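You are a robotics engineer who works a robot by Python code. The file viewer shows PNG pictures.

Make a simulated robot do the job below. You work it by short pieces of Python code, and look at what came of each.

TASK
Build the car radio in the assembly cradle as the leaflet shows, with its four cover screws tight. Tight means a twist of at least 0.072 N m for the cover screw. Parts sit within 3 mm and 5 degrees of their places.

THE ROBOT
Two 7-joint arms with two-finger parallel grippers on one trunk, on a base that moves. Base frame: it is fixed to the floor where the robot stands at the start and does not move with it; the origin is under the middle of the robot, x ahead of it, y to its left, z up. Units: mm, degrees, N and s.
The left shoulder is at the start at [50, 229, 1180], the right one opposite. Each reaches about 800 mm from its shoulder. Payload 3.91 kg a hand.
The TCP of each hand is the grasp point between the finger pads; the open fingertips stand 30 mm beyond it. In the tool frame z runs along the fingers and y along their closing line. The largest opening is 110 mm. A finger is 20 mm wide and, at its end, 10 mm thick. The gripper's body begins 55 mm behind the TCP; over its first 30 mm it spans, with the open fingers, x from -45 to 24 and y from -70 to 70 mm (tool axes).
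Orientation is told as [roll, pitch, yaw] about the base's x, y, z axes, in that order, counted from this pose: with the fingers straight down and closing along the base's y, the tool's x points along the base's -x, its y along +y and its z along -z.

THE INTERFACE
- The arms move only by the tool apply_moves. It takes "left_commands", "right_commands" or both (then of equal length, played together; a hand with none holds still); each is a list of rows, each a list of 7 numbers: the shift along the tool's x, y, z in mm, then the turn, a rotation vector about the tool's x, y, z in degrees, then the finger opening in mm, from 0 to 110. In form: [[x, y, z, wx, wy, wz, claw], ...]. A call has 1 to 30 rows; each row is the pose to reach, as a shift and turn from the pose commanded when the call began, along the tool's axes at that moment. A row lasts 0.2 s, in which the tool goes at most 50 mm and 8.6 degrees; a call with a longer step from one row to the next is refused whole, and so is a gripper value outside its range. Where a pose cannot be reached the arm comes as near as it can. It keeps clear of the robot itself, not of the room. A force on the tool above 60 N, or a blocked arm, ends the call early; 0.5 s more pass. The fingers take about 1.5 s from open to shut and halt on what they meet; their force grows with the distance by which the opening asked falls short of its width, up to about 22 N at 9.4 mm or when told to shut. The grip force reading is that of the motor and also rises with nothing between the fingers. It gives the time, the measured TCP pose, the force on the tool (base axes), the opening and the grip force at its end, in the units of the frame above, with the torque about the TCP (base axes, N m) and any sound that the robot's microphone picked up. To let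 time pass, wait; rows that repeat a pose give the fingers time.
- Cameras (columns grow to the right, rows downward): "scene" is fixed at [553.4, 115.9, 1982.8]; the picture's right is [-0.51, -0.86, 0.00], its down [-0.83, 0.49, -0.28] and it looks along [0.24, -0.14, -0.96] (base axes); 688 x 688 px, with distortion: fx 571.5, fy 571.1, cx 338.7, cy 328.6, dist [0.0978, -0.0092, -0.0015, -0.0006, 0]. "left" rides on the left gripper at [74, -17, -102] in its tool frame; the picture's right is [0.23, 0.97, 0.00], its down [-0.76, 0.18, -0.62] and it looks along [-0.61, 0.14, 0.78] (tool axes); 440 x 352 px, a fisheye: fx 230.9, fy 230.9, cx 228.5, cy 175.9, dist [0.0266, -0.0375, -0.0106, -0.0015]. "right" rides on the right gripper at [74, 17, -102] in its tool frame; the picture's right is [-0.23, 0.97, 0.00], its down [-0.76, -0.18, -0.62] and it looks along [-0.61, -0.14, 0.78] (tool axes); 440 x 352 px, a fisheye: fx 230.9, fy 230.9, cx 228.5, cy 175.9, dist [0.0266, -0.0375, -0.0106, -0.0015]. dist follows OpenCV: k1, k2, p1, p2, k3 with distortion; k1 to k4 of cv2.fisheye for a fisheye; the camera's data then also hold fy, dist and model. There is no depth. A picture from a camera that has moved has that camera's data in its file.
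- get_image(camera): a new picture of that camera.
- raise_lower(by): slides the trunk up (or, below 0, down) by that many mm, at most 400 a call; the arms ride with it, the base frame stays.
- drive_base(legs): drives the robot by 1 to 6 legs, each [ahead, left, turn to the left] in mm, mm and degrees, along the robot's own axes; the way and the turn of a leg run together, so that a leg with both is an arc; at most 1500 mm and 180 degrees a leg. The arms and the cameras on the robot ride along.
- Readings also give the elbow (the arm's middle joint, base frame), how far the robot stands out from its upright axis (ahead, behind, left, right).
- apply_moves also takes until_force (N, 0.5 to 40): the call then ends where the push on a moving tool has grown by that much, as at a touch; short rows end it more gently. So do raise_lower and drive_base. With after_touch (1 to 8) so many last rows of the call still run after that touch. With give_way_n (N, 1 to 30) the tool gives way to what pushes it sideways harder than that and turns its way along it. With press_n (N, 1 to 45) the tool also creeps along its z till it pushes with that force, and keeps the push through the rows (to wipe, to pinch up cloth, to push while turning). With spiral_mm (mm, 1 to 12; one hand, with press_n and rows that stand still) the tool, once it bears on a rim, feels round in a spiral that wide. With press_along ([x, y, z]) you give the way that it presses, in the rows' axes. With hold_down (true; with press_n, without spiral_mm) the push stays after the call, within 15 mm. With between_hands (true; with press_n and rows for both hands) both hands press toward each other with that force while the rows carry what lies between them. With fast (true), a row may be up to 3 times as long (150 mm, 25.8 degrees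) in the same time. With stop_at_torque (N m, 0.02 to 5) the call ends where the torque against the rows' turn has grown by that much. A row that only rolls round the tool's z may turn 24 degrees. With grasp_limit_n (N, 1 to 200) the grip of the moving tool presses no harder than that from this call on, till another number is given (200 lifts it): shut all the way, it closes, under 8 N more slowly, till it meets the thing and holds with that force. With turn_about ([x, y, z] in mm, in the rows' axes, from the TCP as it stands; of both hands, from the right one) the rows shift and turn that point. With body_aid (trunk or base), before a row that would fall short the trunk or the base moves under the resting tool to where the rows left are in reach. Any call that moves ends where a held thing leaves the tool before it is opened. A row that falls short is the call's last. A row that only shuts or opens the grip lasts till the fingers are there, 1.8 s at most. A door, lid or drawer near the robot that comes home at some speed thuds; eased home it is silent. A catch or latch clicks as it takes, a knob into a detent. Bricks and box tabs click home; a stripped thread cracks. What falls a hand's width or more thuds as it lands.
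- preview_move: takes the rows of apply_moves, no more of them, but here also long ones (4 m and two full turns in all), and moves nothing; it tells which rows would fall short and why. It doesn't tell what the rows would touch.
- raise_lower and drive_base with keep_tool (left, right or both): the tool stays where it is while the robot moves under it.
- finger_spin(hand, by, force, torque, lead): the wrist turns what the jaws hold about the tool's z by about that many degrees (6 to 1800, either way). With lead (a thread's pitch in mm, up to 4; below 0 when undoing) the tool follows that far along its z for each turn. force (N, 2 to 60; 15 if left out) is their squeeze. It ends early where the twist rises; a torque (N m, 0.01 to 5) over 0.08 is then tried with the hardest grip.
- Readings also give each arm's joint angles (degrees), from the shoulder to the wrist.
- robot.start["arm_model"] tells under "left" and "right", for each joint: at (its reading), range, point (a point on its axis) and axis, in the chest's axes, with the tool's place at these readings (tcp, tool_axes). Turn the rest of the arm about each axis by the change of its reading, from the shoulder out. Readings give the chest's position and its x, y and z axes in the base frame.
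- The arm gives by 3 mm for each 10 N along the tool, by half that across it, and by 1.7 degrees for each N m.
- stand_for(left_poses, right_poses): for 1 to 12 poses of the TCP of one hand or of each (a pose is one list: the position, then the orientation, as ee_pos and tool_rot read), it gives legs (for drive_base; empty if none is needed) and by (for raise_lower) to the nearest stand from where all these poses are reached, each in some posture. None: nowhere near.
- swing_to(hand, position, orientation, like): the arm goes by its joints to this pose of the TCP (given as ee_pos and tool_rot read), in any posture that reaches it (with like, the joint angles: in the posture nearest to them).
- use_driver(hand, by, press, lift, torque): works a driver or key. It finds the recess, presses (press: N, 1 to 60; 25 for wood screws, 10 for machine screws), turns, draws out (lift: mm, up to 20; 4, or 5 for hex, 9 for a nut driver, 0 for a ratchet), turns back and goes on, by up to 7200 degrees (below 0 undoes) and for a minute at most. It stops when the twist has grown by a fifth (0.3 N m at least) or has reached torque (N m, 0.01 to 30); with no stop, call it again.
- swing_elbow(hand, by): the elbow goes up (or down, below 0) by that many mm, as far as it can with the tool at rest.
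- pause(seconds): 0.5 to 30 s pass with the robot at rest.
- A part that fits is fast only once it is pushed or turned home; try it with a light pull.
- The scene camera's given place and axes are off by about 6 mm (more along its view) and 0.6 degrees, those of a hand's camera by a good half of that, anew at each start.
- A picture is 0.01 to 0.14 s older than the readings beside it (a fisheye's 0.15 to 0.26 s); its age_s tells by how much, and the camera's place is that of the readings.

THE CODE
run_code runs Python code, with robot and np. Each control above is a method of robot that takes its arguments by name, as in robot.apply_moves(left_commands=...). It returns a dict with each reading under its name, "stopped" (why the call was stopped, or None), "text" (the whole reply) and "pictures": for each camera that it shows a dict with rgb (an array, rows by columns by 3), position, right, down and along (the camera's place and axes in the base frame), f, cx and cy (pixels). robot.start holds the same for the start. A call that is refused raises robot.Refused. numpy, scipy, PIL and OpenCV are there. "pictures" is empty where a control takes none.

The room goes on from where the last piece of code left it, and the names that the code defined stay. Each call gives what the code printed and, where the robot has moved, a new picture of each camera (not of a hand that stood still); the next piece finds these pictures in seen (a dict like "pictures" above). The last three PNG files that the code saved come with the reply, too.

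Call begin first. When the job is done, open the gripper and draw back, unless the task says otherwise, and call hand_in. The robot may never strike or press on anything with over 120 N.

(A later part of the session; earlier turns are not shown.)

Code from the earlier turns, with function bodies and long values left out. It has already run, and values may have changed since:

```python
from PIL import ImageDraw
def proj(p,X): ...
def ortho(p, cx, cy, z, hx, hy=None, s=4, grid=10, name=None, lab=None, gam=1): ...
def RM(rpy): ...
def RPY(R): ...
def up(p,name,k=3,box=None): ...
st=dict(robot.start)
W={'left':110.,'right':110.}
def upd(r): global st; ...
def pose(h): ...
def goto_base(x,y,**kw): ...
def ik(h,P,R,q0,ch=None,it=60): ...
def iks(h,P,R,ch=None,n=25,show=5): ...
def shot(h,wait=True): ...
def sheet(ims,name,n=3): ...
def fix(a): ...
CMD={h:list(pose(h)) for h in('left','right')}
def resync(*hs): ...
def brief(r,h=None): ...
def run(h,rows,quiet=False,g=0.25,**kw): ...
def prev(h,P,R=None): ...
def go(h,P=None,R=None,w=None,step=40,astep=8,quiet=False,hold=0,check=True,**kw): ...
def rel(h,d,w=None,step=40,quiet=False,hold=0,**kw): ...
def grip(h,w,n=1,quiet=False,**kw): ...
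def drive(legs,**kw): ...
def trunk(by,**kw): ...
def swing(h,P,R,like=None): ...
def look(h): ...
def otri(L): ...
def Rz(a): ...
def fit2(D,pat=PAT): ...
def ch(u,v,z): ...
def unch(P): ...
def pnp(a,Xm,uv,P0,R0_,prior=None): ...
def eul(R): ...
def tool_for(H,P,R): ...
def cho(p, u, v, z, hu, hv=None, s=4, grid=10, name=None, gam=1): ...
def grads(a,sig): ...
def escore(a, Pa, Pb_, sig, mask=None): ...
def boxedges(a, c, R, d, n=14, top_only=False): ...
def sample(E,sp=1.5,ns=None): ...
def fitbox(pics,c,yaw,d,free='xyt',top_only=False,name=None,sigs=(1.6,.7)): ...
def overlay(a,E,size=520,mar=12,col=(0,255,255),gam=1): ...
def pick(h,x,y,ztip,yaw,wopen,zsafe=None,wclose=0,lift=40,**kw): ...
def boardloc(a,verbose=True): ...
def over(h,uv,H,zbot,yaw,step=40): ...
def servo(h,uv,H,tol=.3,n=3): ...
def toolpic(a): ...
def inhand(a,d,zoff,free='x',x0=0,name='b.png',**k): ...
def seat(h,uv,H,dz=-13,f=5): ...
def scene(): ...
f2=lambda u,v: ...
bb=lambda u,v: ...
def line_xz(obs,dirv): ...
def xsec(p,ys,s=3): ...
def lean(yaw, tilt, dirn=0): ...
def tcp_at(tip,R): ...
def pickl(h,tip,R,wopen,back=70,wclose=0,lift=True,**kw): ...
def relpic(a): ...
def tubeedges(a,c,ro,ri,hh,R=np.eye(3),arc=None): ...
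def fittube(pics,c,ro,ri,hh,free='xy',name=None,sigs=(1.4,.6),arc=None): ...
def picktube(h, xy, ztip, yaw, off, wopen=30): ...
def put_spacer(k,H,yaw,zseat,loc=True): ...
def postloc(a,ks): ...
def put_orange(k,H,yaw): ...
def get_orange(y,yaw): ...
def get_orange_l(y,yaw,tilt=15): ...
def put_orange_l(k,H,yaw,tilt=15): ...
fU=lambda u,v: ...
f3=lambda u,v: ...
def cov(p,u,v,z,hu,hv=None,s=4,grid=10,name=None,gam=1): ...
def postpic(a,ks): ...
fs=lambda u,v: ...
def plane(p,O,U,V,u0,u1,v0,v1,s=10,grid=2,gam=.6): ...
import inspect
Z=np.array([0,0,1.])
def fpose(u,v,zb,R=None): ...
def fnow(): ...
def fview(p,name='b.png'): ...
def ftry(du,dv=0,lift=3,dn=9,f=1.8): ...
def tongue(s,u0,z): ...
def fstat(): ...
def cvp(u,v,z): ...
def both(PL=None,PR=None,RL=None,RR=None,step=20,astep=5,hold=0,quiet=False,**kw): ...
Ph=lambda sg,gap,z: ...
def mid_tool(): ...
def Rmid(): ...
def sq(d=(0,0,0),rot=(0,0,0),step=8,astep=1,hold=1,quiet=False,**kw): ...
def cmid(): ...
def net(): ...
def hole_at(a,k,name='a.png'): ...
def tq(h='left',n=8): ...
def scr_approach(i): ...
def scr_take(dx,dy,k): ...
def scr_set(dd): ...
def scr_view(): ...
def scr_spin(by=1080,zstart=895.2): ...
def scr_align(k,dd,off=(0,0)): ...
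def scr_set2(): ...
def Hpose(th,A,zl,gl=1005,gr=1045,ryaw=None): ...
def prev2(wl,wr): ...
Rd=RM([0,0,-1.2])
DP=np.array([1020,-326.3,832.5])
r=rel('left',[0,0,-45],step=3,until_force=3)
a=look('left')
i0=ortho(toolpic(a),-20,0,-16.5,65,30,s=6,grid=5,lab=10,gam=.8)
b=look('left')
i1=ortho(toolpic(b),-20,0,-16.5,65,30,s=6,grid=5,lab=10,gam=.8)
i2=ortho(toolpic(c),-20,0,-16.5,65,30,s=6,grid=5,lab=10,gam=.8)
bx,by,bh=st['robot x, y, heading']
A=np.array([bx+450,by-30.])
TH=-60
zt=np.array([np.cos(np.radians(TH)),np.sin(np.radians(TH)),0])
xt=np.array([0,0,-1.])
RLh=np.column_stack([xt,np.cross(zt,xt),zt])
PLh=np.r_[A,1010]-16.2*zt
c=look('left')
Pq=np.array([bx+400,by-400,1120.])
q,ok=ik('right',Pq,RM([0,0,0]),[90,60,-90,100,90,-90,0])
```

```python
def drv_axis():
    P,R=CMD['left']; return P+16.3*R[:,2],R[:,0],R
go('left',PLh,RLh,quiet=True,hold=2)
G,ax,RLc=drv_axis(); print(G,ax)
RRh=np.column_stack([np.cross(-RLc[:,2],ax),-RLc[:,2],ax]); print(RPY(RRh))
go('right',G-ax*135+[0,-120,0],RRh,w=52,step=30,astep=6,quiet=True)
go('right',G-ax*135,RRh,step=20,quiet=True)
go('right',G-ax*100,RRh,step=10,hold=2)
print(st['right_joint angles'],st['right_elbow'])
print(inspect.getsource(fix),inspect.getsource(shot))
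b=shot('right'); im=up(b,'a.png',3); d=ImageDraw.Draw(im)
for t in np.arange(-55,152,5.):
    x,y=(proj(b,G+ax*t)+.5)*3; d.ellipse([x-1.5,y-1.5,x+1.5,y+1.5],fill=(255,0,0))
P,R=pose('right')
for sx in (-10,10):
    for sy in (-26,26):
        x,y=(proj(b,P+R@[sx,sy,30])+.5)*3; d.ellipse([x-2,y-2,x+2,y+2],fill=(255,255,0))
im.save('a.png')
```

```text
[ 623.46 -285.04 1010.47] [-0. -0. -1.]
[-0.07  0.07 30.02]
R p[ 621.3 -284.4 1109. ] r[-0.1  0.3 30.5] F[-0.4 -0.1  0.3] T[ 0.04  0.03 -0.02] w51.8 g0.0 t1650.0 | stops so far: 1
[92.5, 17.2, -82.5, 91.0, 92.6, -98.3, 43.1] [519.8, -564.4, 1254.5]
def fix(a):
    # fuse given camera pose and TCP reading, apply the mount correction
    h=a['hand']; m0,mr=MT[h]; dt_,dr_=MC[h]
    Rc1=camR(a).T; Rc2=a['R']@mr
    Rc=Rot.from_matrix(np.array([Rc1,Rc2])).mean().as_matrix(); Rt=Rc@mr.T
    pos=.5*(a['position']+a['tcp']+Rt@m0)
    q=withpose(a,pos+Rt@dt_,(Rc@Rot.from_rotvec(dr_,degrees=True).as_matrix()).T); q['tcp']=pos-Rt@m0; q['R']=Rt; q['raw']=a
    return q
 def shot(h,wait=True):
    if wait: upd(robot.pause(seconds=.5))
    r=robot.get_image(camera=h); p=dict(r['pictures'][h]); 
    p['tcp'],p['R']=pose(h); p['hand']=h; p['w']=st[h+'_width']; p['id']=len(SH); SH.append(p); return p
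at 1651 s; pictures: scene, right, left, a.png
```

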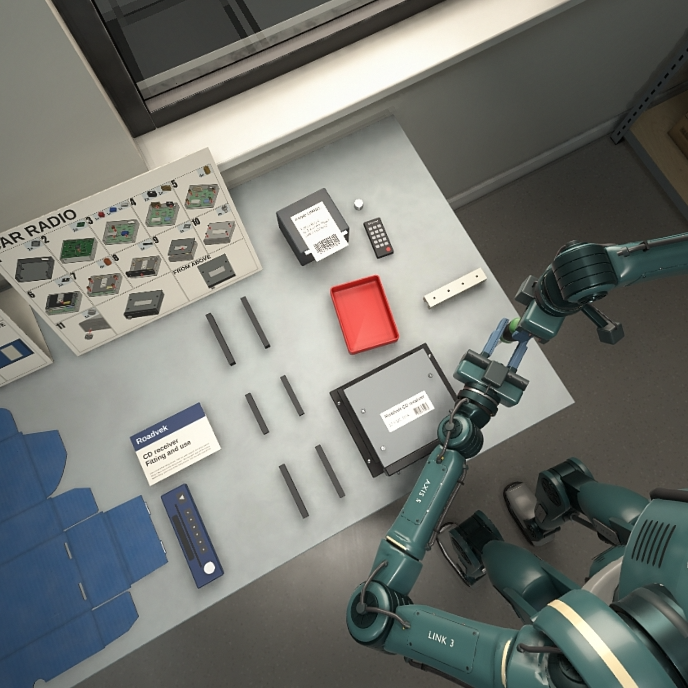

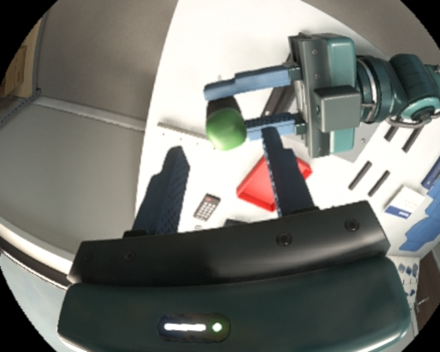

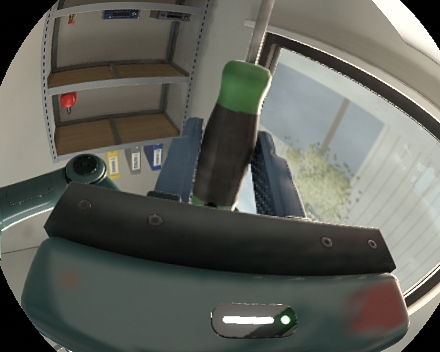

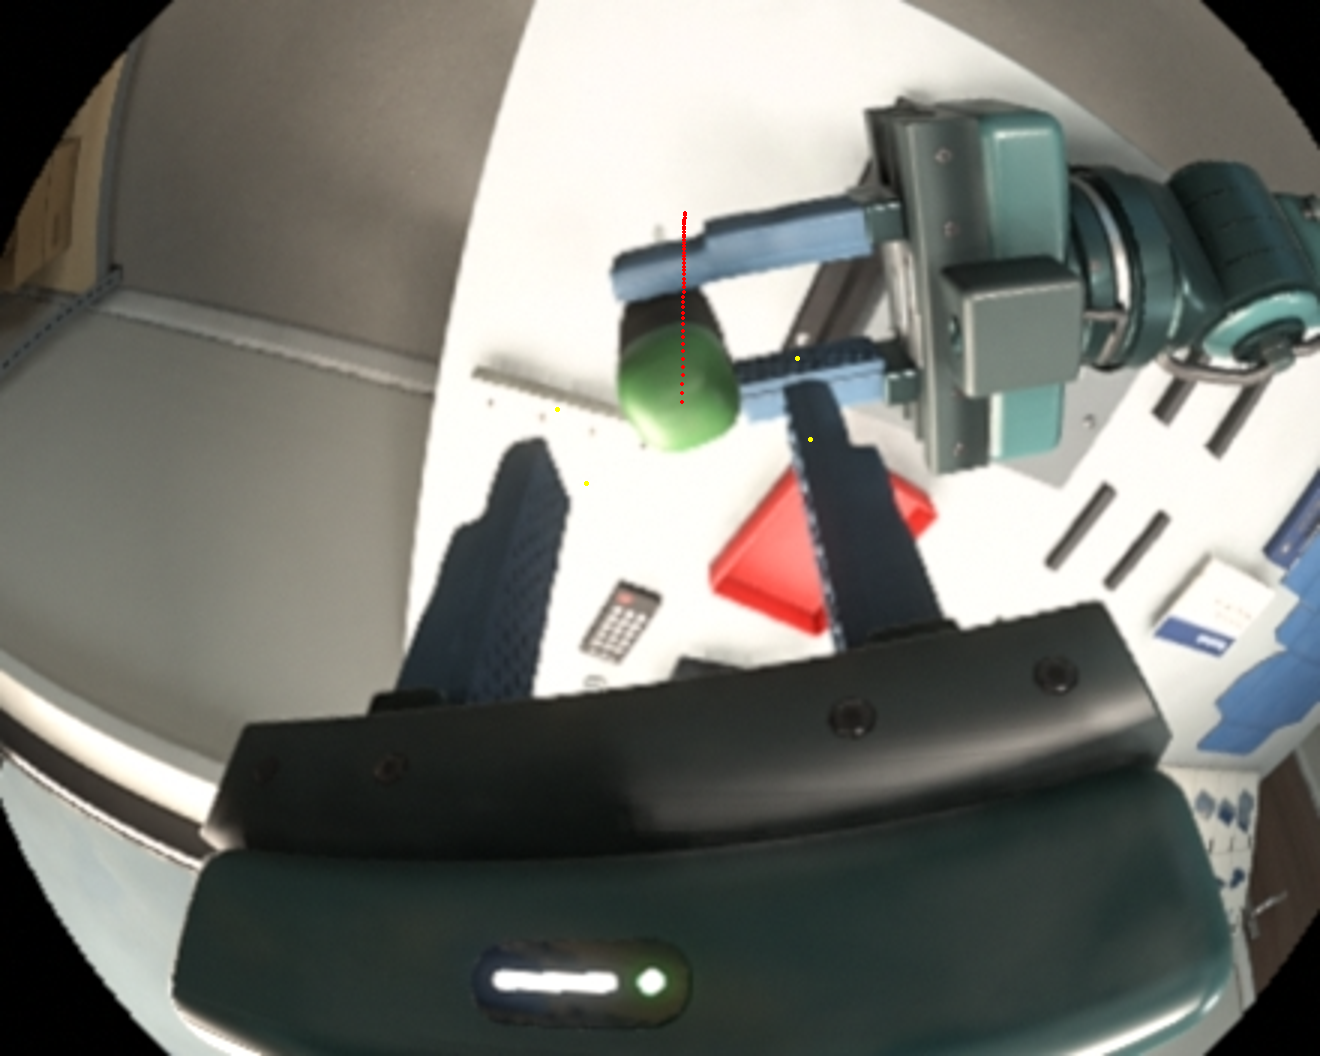

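```python
go('right',G-ax*100,RRh,quiet=True)
r=rel('right',ax*45,step=3,until_force=3)
b1=shot('right')
if not r['stopped']: r=rel('right',ax*35,step=2,until_force=3)
b=shot('right'); c=look('left')
sheet([up(b1,'a.png',4,(150,60,340,230)),up(b,'a.png',4,(150,60,340,230))],'a.png',2)
up(c,'b.png',4,(140,0,330,230))
```

```text
R p[ 623.7 -285.5 1065. ] r[-0.1  0.3 30.4] F[0.8 0.3 0.2] T[ 0.   -0.02 -0.02] w51.8 g0.1 t1654.7 | stops so far: 1
R p[ 623.8 -285.  1030.4] r[-0.1  0.3 30.4] F[-1.3  0.2  0.3] T[-0.01  0.    0.01] w51.8 g0.0 t1659.1 | stops so far: 1
at 1660 s; pictures: scene, right, a.png, b.png
```

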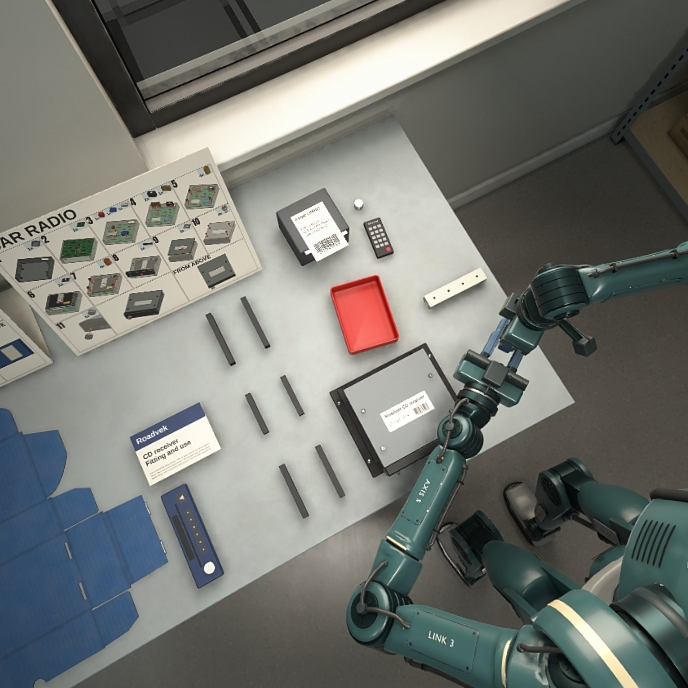

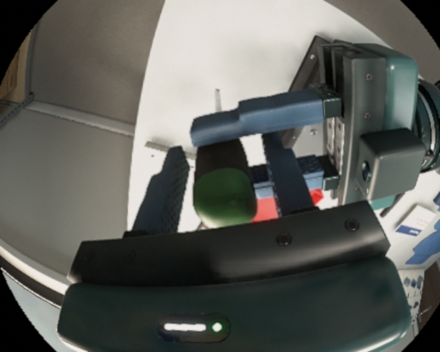

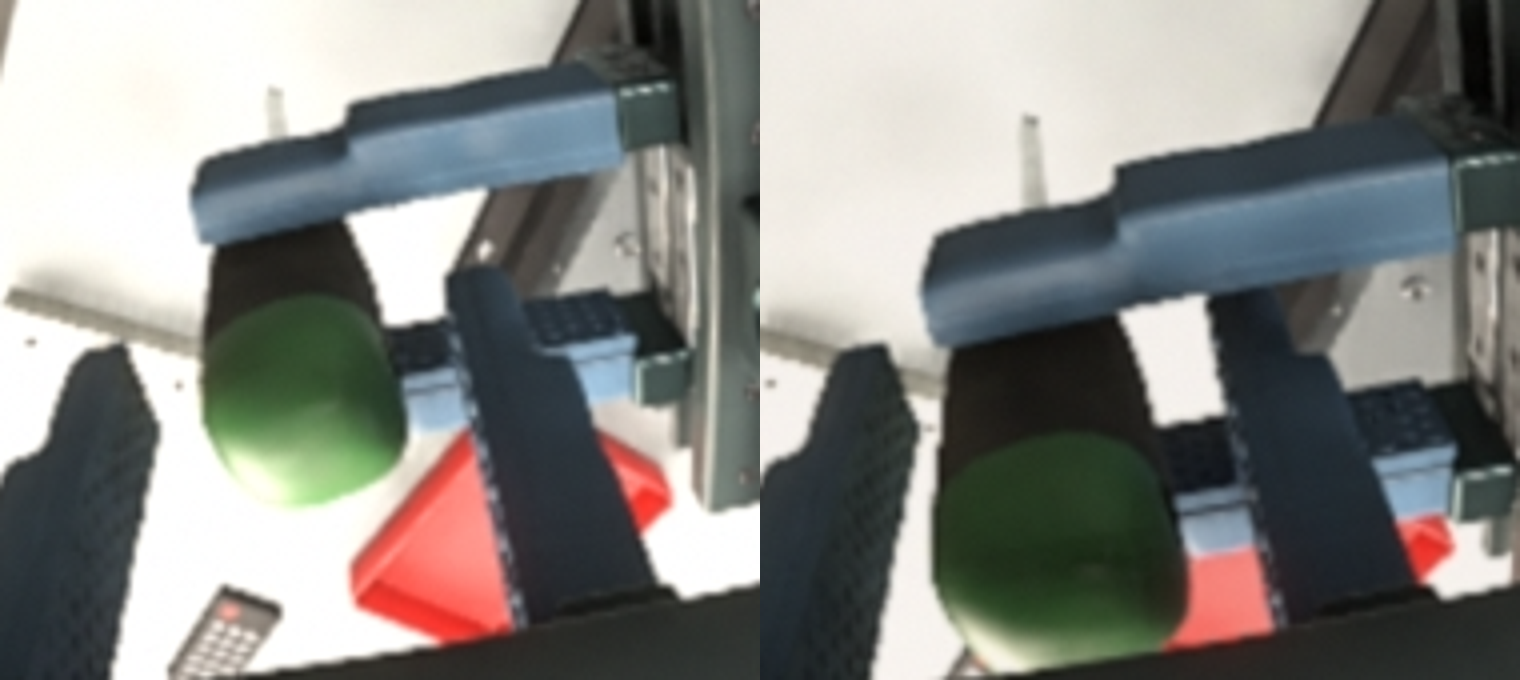

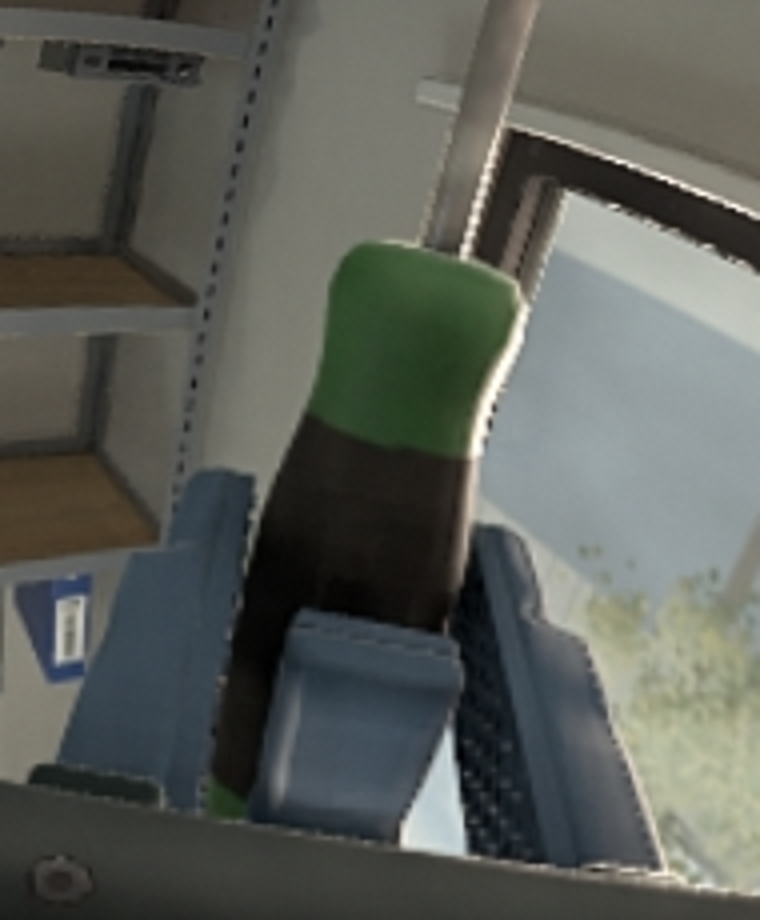

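```python
i0=ortho(toolpic(c),0,0,16.0,30,25,s=10,grid=2,lab=4,gam=.8)
run('right',[[0,0,0,0,0,0,w] for w in (48,44.5,41,37.5)],g=0,quiet=True)
grip('right',0,3); brief(None)
b=shot('right'); c=look('left')
i1=ortho(toolpic(c),-20,0,-16.5,65,30,s=6,grid=5,lab=10,gam=.8)
i0.save('b.png'); i1.save('c.png')
up(b,'a.png',4,(150,60,340,230))
```

```text
R p[ 623.8 -284.9 1030.3] r[-0.2  0.2 30.3] F[-0.4  0.6  0.4] T[-0.08 -0.07  0.02] w29.9 g22.3 t1662.7 | stops so far: 1
L p[ 616.4 -271.  1011.9] r[-113.6  -89.7   53.6] F[ 0.  -1.3 -0.5] T[ 0.12  0.03 -0.02] w32.6 g21.9 R p[ 623.8 -284.9 1030.3] r[-0.2  0.2 30.3] F[-0.4  0.6  0.4] T[-0.08 -0.07  0.02] w29.9 g22.3 t1662.7
at 1664 s; pictures: scene, right, left, b.png, c.png, a.png
```

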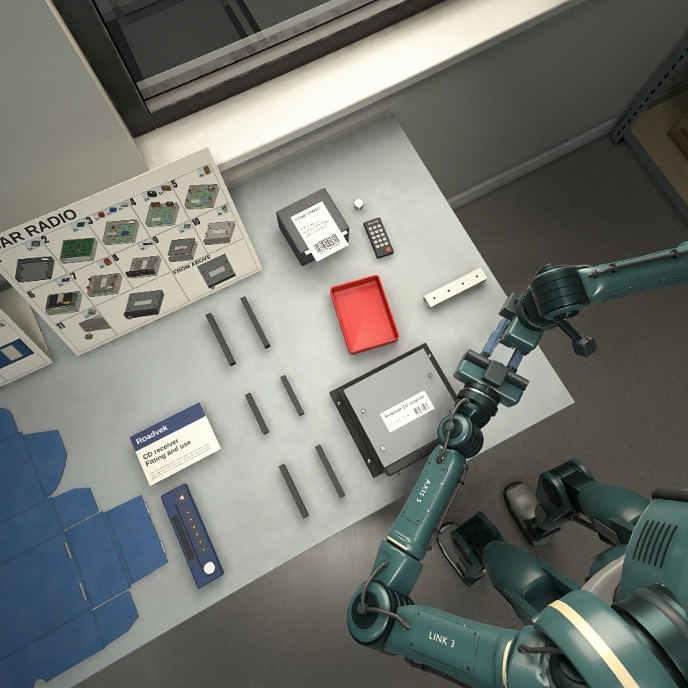

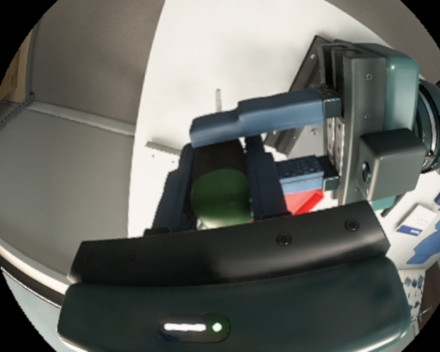

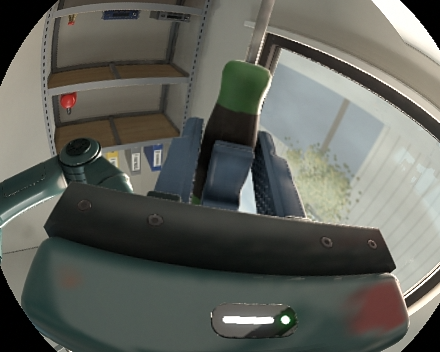

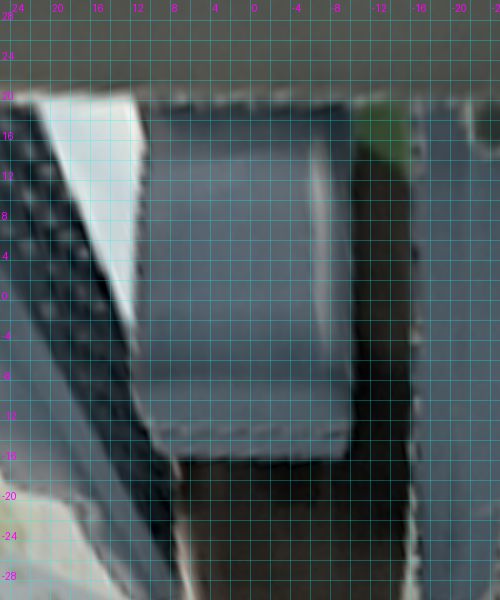

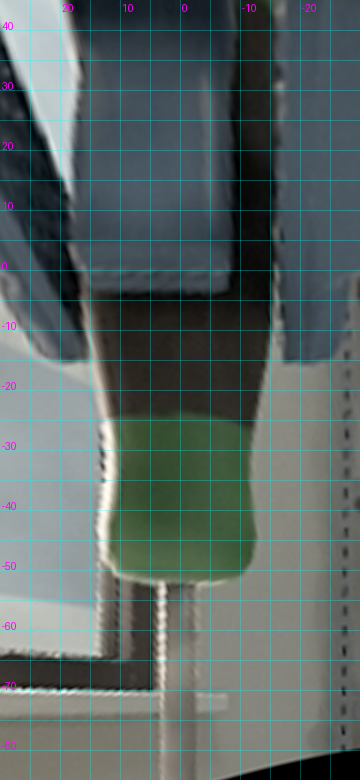

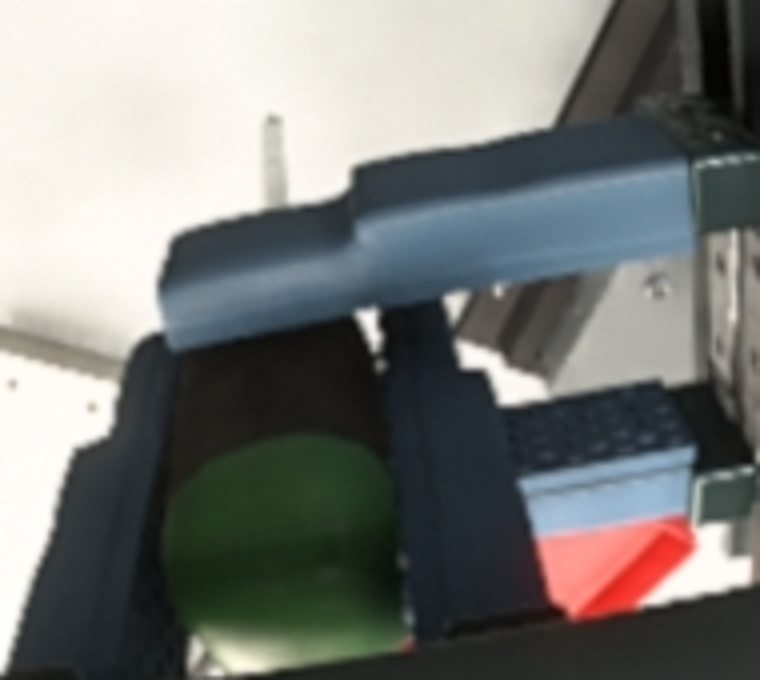

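```python
HOV=dict(L=(CMD['left'][0].copy(),CMD['left'][1].copy()),R=(CMD['right'][0].copy(),CMD['right'][1].copy()),base=st['robot x, y, heading'],chest=st['chest position'],ql=st['left_joint angles'],qr=st['right_joint angles'])
run('left',[[0,0,0,0,0,0,w] for w in (36,42,50,56,56)],g=0,quiet=True); W['left']=56
r=rel('left',-zt*50,step=4,until_force=3)
assert not r['stopped']
b=shot('right'); RB0=b; brief(None)
rel('right',[0,0,70],step=15,hold=1)
c=look('left'); up(c,'b.png',2)
up(b,'a.png',4,(150,60,340,230))
```

```text
L p[ 590.3 -226.5 1011.6] r[-104.6  -89.7   44.5] F[0.2 0.1 0.1] T[-0.01 -0.01 -0.02] w55.7 g0.0 t1668.1 | stops so far: 1
L p[ 590.4 -226.6 1011.5] r[-104.3  -89.7   44.3] F[-0.1 -0.9 -0.9] T[-0.02  0.    0.02] w55.7 g0.0 R p[ 623.9 -285.  1030.1] r[ 0.   0.2 30.2] F[-0.5 -0.4  0.2] T[-0.01 -0.01 -0.02] w28.9 g22.7 t1668.6
R p[ 623.5 -284.9 1099.4] r[ 0.   0.2 30.2] F[0.1 0.2 0. ] T[ 0.03 -0.03  0.  ] w28.9 g22.1 t1670.1 | stops so far: 1
at 1671 s; pictures: scene, right, left, b.png, a.png
```

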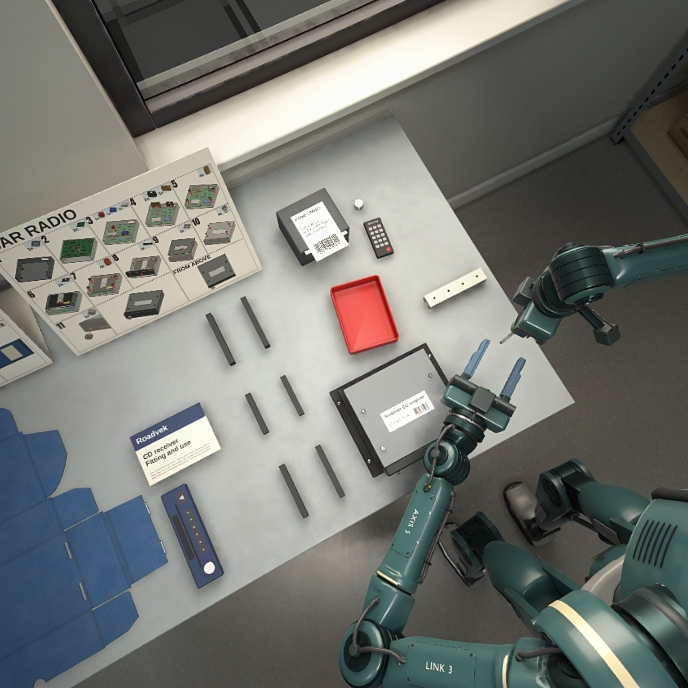

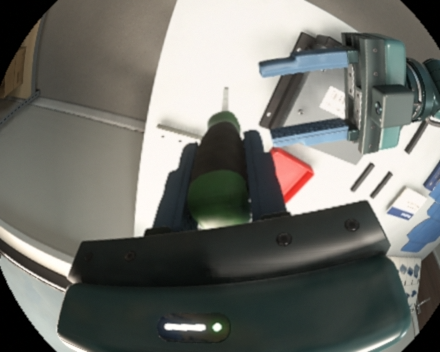

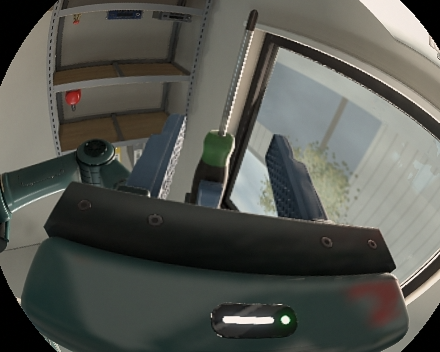

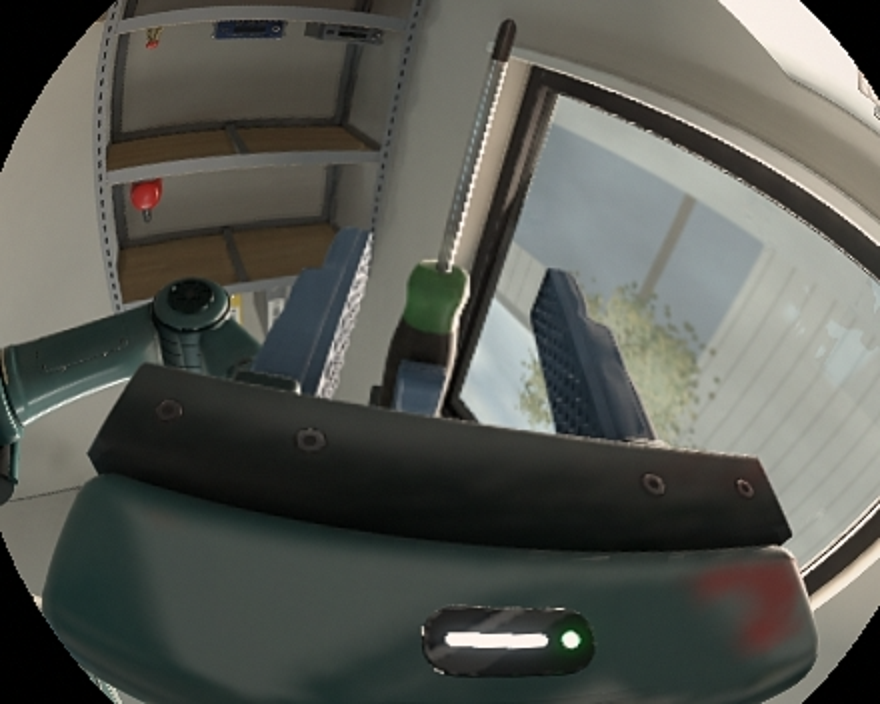

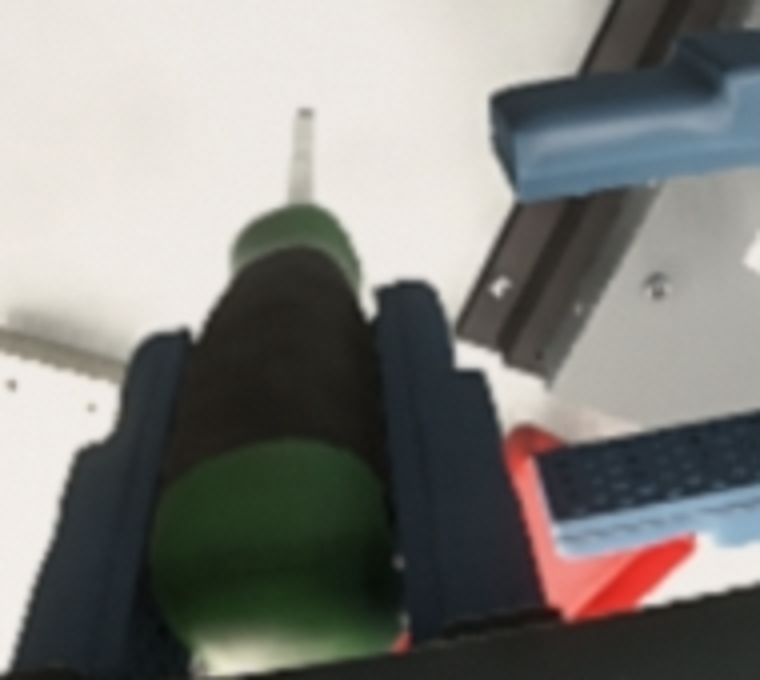

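```python
print(st["right joints allow a turn about the tool's z of"])
rel('right',[0,0,20],step=15,quiet=True)
def spinr(deg,h='right'):
    n=int(np.ceil(abs(deg)/15)); return run(h,[[0,0,0,0,0,deg*(i+1)/n,W[h]] for i in range(n)]+[[0,0,0,0,0,deg,W[h]]],quiet=True)
lim=st["right joints allow a turn about the tool's z of"]
seq=[90,-90,-90,-90,180] if -lim[1]>185 else [-90,90,90,90,-180]
obs=[];ims=[]
for dgr in seq[:-1]:
    spinr(dgr); c=look('left'); P,R=pose('right'); obs.append((c,P,R))
    O=P+R[:,2]*170; e1=np.cross(Z,zt)
    ims.append(plane(c,O,-e1,Z,-10,10,-8,40,s=14,grid=2,gam=.8)); print(RPY(R),P,R.T@(-e1))
spinr(seq[-1])
sheet(ims,'a.png',4)
```

```text
[130.0, -210.0]
[ -0.1  -0.1 -59.8] [ 623.3 -285.4 1119.1] [ 0. -1.  0.]
[-0.2  0.2 29.9] [ 623.3 -285.3 1119.3] [ 1. -0.  0.]
[  0.    0.3 119.9] [ 623.5 -285.4 1119.3] [0. 1. 0.]
[   0.     0.  -150.1] [ 623.3 -285.2 1119.9] [-1.  0.  0.]
at 1684 s; pictures: scene, right, a.png
```

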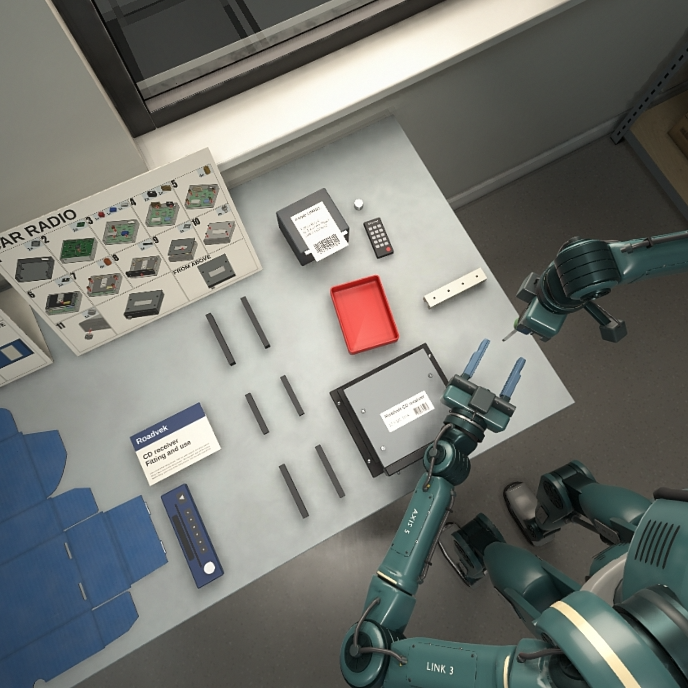

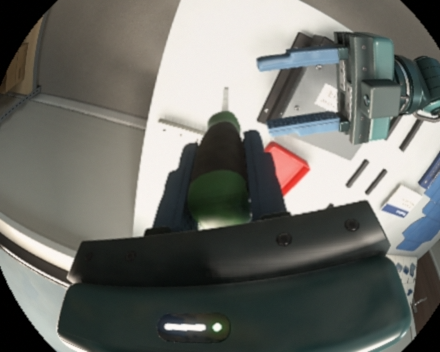

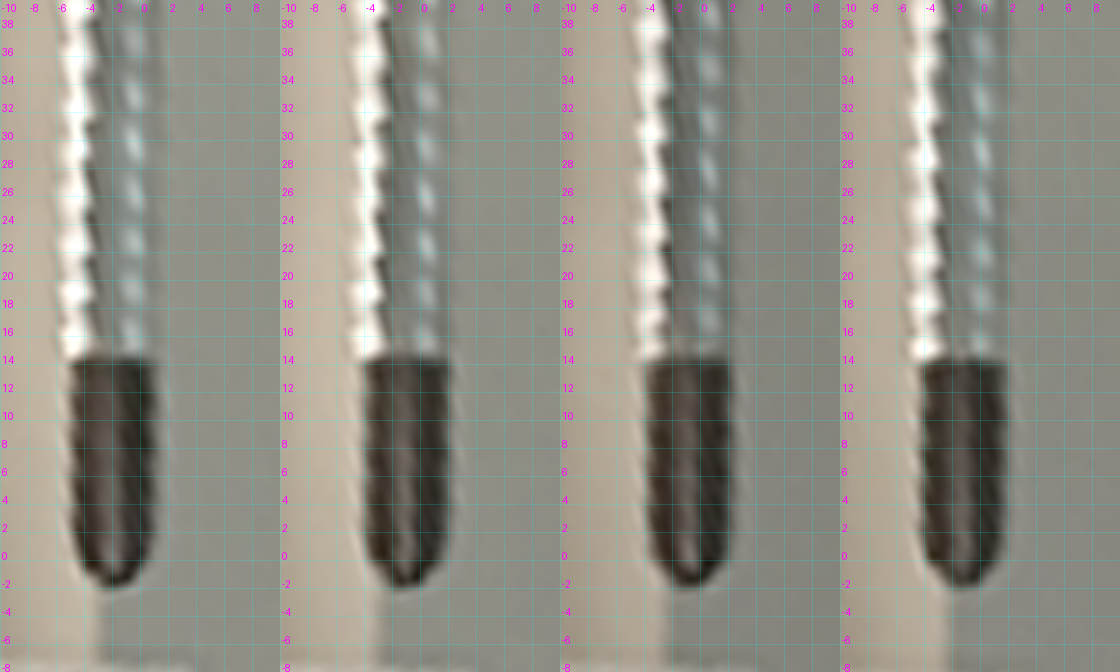

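```python
TIP=np.array([0.15,0.6,172.0])
bx,by,bh=st['robot x, y, heading']
go('left',[bx+430,by+170,1020],lean(-70,60,-70),w=90,step=25,astep=6,quiet=True)
goto_base(172,40)
SH_={'RR':(642.4,-154.1),'FL':(568.2,0.9),'FR':(562.2,-150.8),'RL':(648.7,-2.0)}
ZH=865.5
def rtip():
    P,R=CMD['right']; return P+R@TIP
def over(k,h,yaw=0,d=(0,0),**kw):
    R=RM([0,0,yaw]); return go('right',np.r_[np.array(SH_[k])+d,ZH+h]-R@TIP,R,**kw)
over('RR',60,step=30,astep=6,quiet=True)
over('RR',8,step=10,hold=2)
print(st['right_joint angles'],st['right_elbow'],st["right joints allow a turn about the tool's z of"],st['chest position'])
Rob=lean(-90,45,-90)
go('left',[642,40,960],Rob,step=20,astep=6,quiet=True)
go('left',[642,-30,925],Rob,step=15,hold=1)
print(st['left_joint angles'],st['left_elbow'])
c=look('left'); up(c,'b.png',2)
def side(c,k,name='a.png'):
    O=np.r_[SH_[k],ZH]; v=O-c['position']; v[2]=0; v/=np.linalg.norm(v); e=np.cross(v,Z); print('picture right =',e)
    return plane(c,O,e,Z,-14,14,-10,24,s=16,grid=2,gam=.8)
b=shot('right')
sheet([side(c,'RR'),up(b,'a.png',11,(206,65,247,115))],'a.png',2)
```

```text
base [172.8, 40.7, -0.5] L [602.2, 207.2, 1019.7] R [623.3, 9.4, 1118.9] 
R p[ 643.3 -153.  1045.7] r[-0.1  0.  -0.1] F[ 0.3 -0.1 -0.4] T[ 0.   -0.04  0.01] w28.9 g22.3 t1692.5 | stops so far: 1
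[82.4, 42.4, -83.1, 99.0, 84.7, -92.7, 55.5] [453.6, -388.3, 1221.8] [120.0, -220.0] [169.2, 38.2, 1253.7]
L p[641.6 -30.3 924.6] r[ -0.2 -44.8 -89.8] F[-0.4 -0.2 -0.4] T[ 0.   -0.02  0.  ] w89.5 g0.1 t1696.7 | stops so far: 1
[91.9, 11.4, -131.5, 81.2, -13.8, 18.2, 97.7] [528.9, 307.5, 1250.4]
picture right = [-1.   -0.07  0.  ]
at 1698 s; pictures: scene, right, left, b.png, a.png
```

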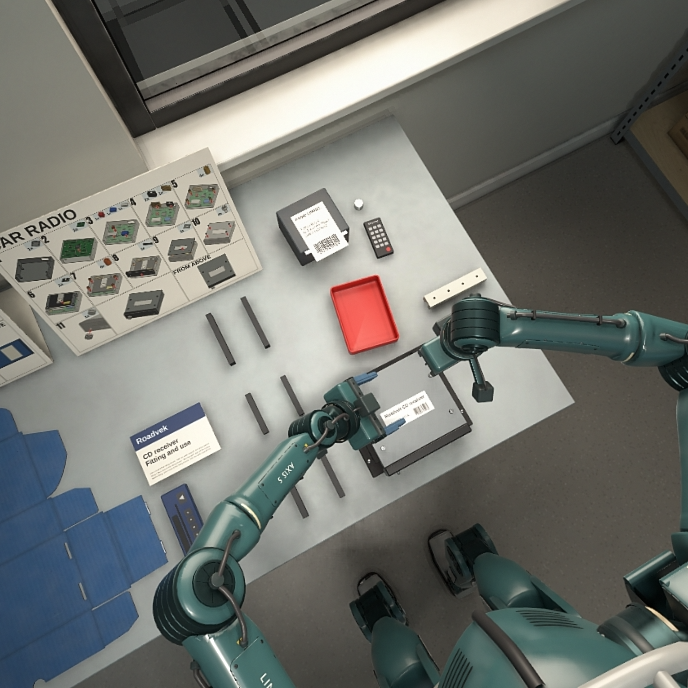

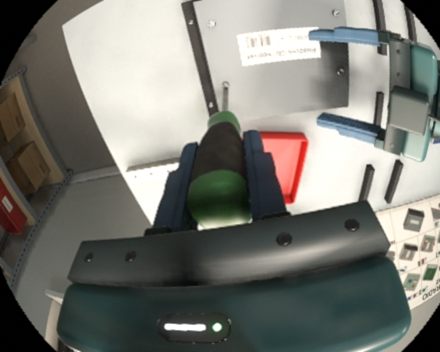

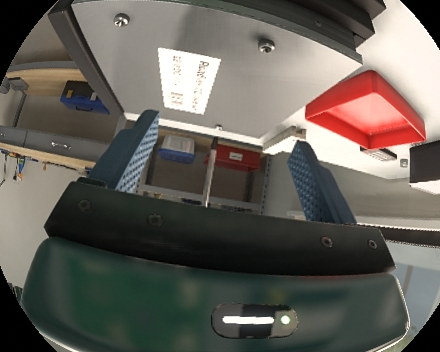

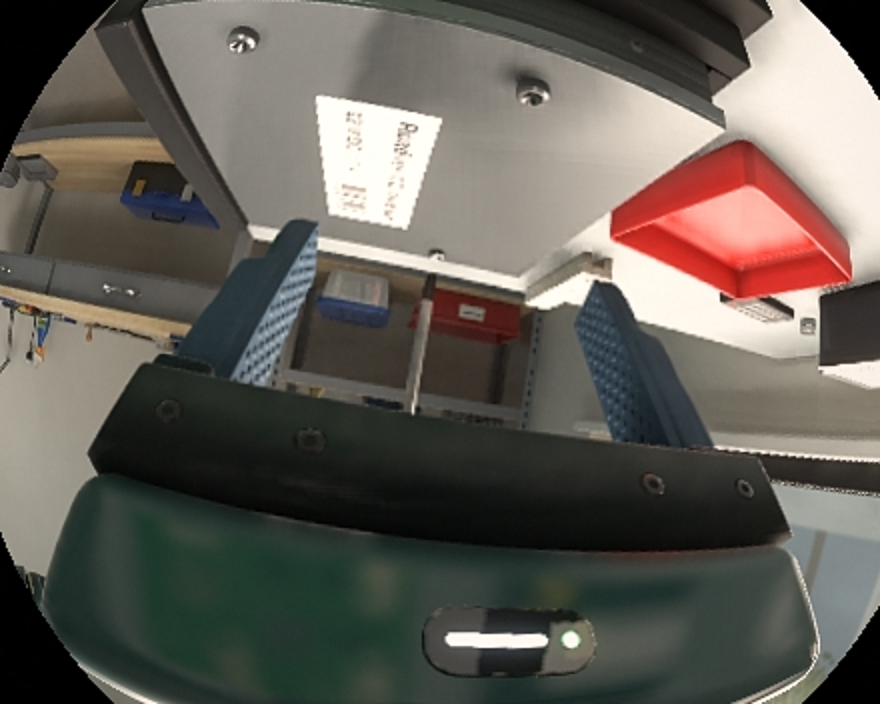

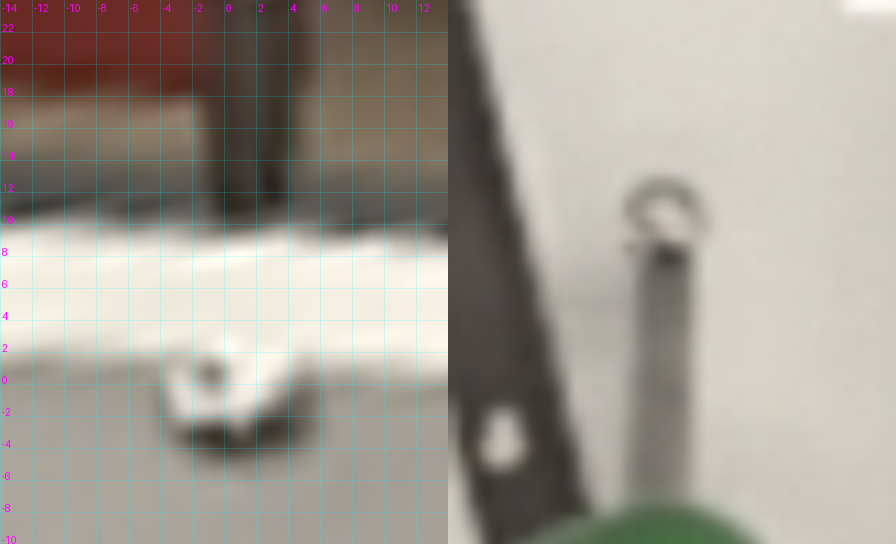

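```python
rel('right',[0.9,0,-3],step=3,hold=2,quiet=True)
c=look('left'); i0=side(c,'RR')
r=upd(robot.use_driver(hand='right',by=1440,press=10,lift=4,torque=0.10)); resync('right'); print(r['text'])
c=look('left'); b=shot('right')
sheet([i0,side(c,'RR'),up(b,'a.png',11,(206,65,247,115))],'a.png',3); print(rtip())
```

```text
picture right = [-1.   -0.07  0.  ]
clock: 1726.4
left_ee_pos: [641.5, -30.0, 924.9]
left_tool_rot: [-0.2, -44.8, -89.8]
left_ft_force: [-1.1, 0.2, 0.5]
left_wrist_torque: [0.04, -0.01, -0.01]
left_width: 89.5
left_gripper_force: 0.1
left_joint angles: [92.7, 11.5, -131.7, 81.9, -13.7, 18.2, 98.0]
left_elbow: [529.7, 307.5, 1250.9]
right_ee_pos: [643.2, -154.3, 1033.7]
right_tool_rot: [-0.1, -0.1, 69.5]
right_ft_force: [-0.9, 0.3, -0.4]
right_wrist_torque: [0.09, 0.05, 0.01]
right_width: 29.0
right_gripper_force: 22.1
right_joint angles: [78.8, 42.3, -79.7, 99.0, 82.2, -93.7, -14.6]
right_elbow: [455.6, -385.9, 1203.8]
trunk travel left (down, up): [-469.0, 34.0]
robot x, y, heading: [172.8, 41.0, -0.5]
stands out: [535.0, 295.0, 347.0, 489.0]
chest position: [170.0, 39.0, 1249.1]
chest axes: [[0.9999, -0.0128, 0.0001], [0.0128, 0.9999, 0.0], [-0.0001, 0.0, 1.0]]
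stops so far: 1
turned: 27.0
stopped: the twist has grown
picture right = [-1.   -0.07  0.  ]
[ 642.97 -154.05  861.7 ]
at 1727 s; pictures: scene, right, a.png
```

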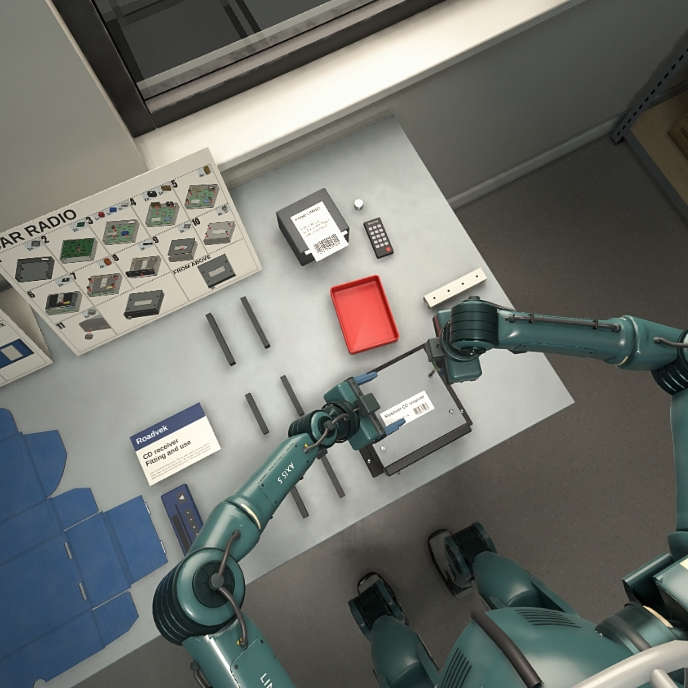

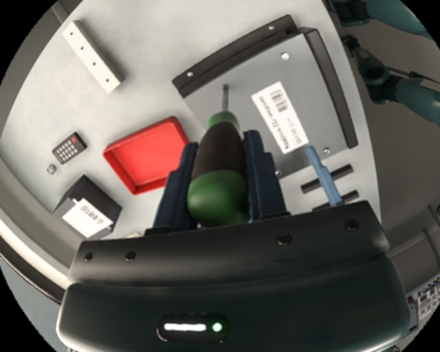

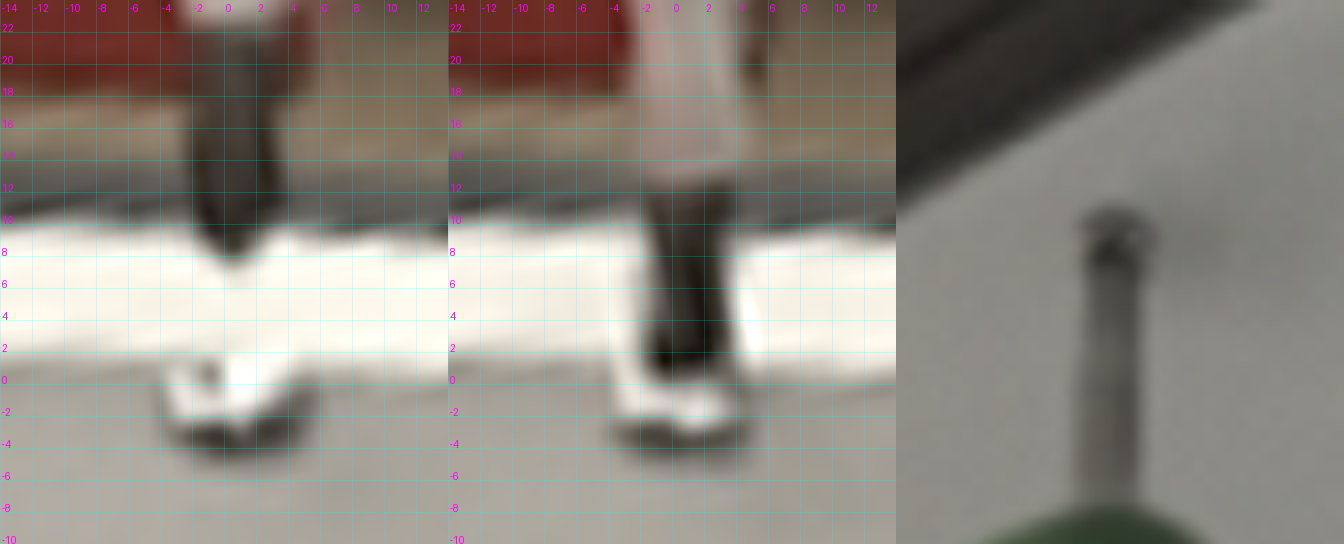

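```python
def tz_mean(n=6,h='right'):
    T=[]
    for i in range(n):
        upd(robot.apply_moves(**{h+'_commands':[[0,0,0,0,0,0,0]]})); T.append(st[h+'_wrist_torque'])
    return np.mean(T,0)
def verify(target=0.10,step=1.5,nmax=14):
    run('right',[[0,0,0,0,0,0,0]]*5,press_n=8,quiet=True)
    print('start',tz_mean().round(3)*1000,st['right_ft_force'],rtip())
    tot=0
    for i in range(nmax):
        run('right',[[0,0,0,0,0,step,0]]*2,quiet=True); tot+=step
        T=tz_mean(); print(tot,'mNm',(T*1000).round(0),st['right_ft_force'],st['right_tool_rot'][2],st['right_width'],st.get('heard') if 'heard' in st['text'] else '')
        if T[2]>target: break
    return T[2]
verify()
```

```text
start [-33. 163.   8.] [-1.0, -0.3, 8.0] [ 643.02 -154.33  861.7 ]
1.5 mNm [ -8. 215.  27.] [-0.9, -0.2, 6.5] 68.1 29.0 
3.0 mNm [-25. 188.  33.] [-0.9, -0.2, 7.2] 66.3 29.0 
4.5 mNm [-40. 133.  23.] [-0.7, -0.2, 7.4] 65.0 29.0 
6.0 mNm [-35. 187.  22.] [-0.4, -0.6, 7.8] 63.4 29.0 
7.5 mNm [-17. 227.  35.] [-0.6, 0.6, 7.4] 61.9 29.0 
9.0 mNm [  5. 215.  33.] [-0.7, 0.3, 7.1] 60.5 29.0 
10.5 mNm [ -3. 225.  28.] [-0.4, -0.4, 7.2] 58.9 29.0 
12.0 mNm [-45. 180.  30.] [-1.1, 0.5, 7.5] 57.3 29.0 
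13.5 mNm [-33. 153.  20.] [-0.4, -0.4, 8.4] 55.8 29.0 
15.0 mNm [ 40. 107.  47.] [0.1, -1.6, 7.3] 54.4 29.0 
16.5 mNm [-22. 153.  55.] [-1.2, -0.5, 7.9] 52.9 29.0 
18.0 mNm [-52. 177.  60.] [-1.7, -0.5, 7.6] 51.6 29.0 
19.5 mNm [-15. 167.  33.] [-0.5, -0.4, 6.5] 49.9 29.0 
21.0 mNm [-50. 180.  58.] [-1.3, -1.0, 8.1] 48.5 29.0
at 1766 s; pictures: scene, right
```

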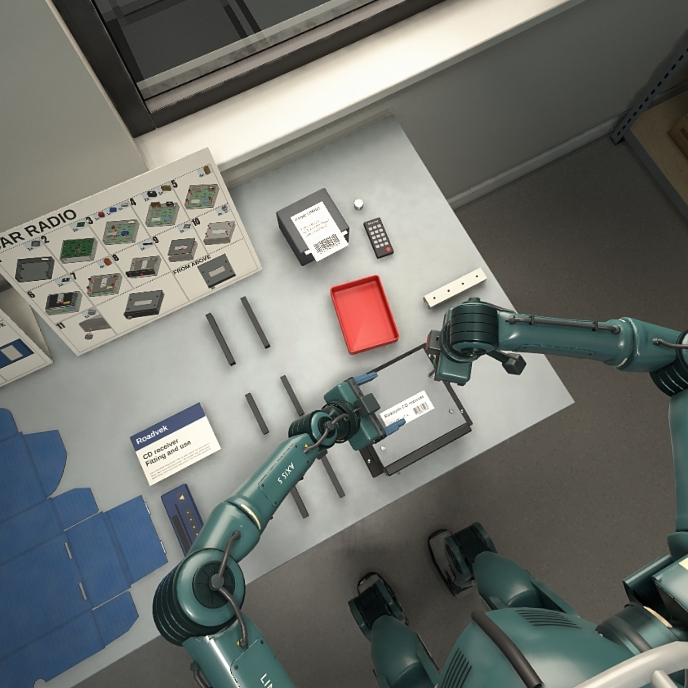

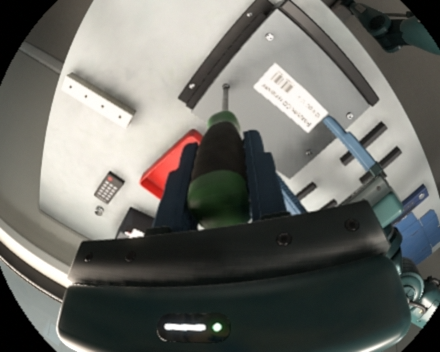

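```python
def tseries(step,n=8):
    r=run('right',[[0,0,0,0,0,step,0]],quiet=True); T=[st['right_wrist_torque'][2]]; hd=[l for l in r['text'].split('\n') if 'heard' in l]
    for i in range(n-1):
        r=upd(robot.apply_moves(right_commands=[[0,0,0,0,0,0,0]])); T.append(st['right_wrist_torque'][2]); hd+=[l for l in r['text'].split('\n') if 'heard' in l]
    T=np.array(T); print('yaw',st['right_tool_rot'][2],'mean %.3f'%T.mean(),(T*100).round().astype(int),'Fz',st['right_ft_force'][2],'z',st['right_ee_pos'][2],'w',st['right_width'],hd); return T,hd
for i in range(8):
    T,hd=tseries(3)
    if T.mean()>.095 or hd: break
```

```text
yaw 45.3 mean 0.061 [13 11  0  8  4  5  4  4] Fz 7.4 z 1032.5 w 29.0 []
yaw 42.3 mean 0.075 [12 10  6  9  9  7  4  3] Fz 6.7 z 1033.3 w 29.0 []
yaw 39.6 mean 0.074 [13 14  9  5  8  6  3  1] Fz 6.3 z 1033.3 w 29.0 []
yaw 36.3 mean 0.100 [14 11 13 13 10  6  8  5] Fz 7.0 z 1033.3 w 29.0 []
at 1777 s; pictures: scene, right
```

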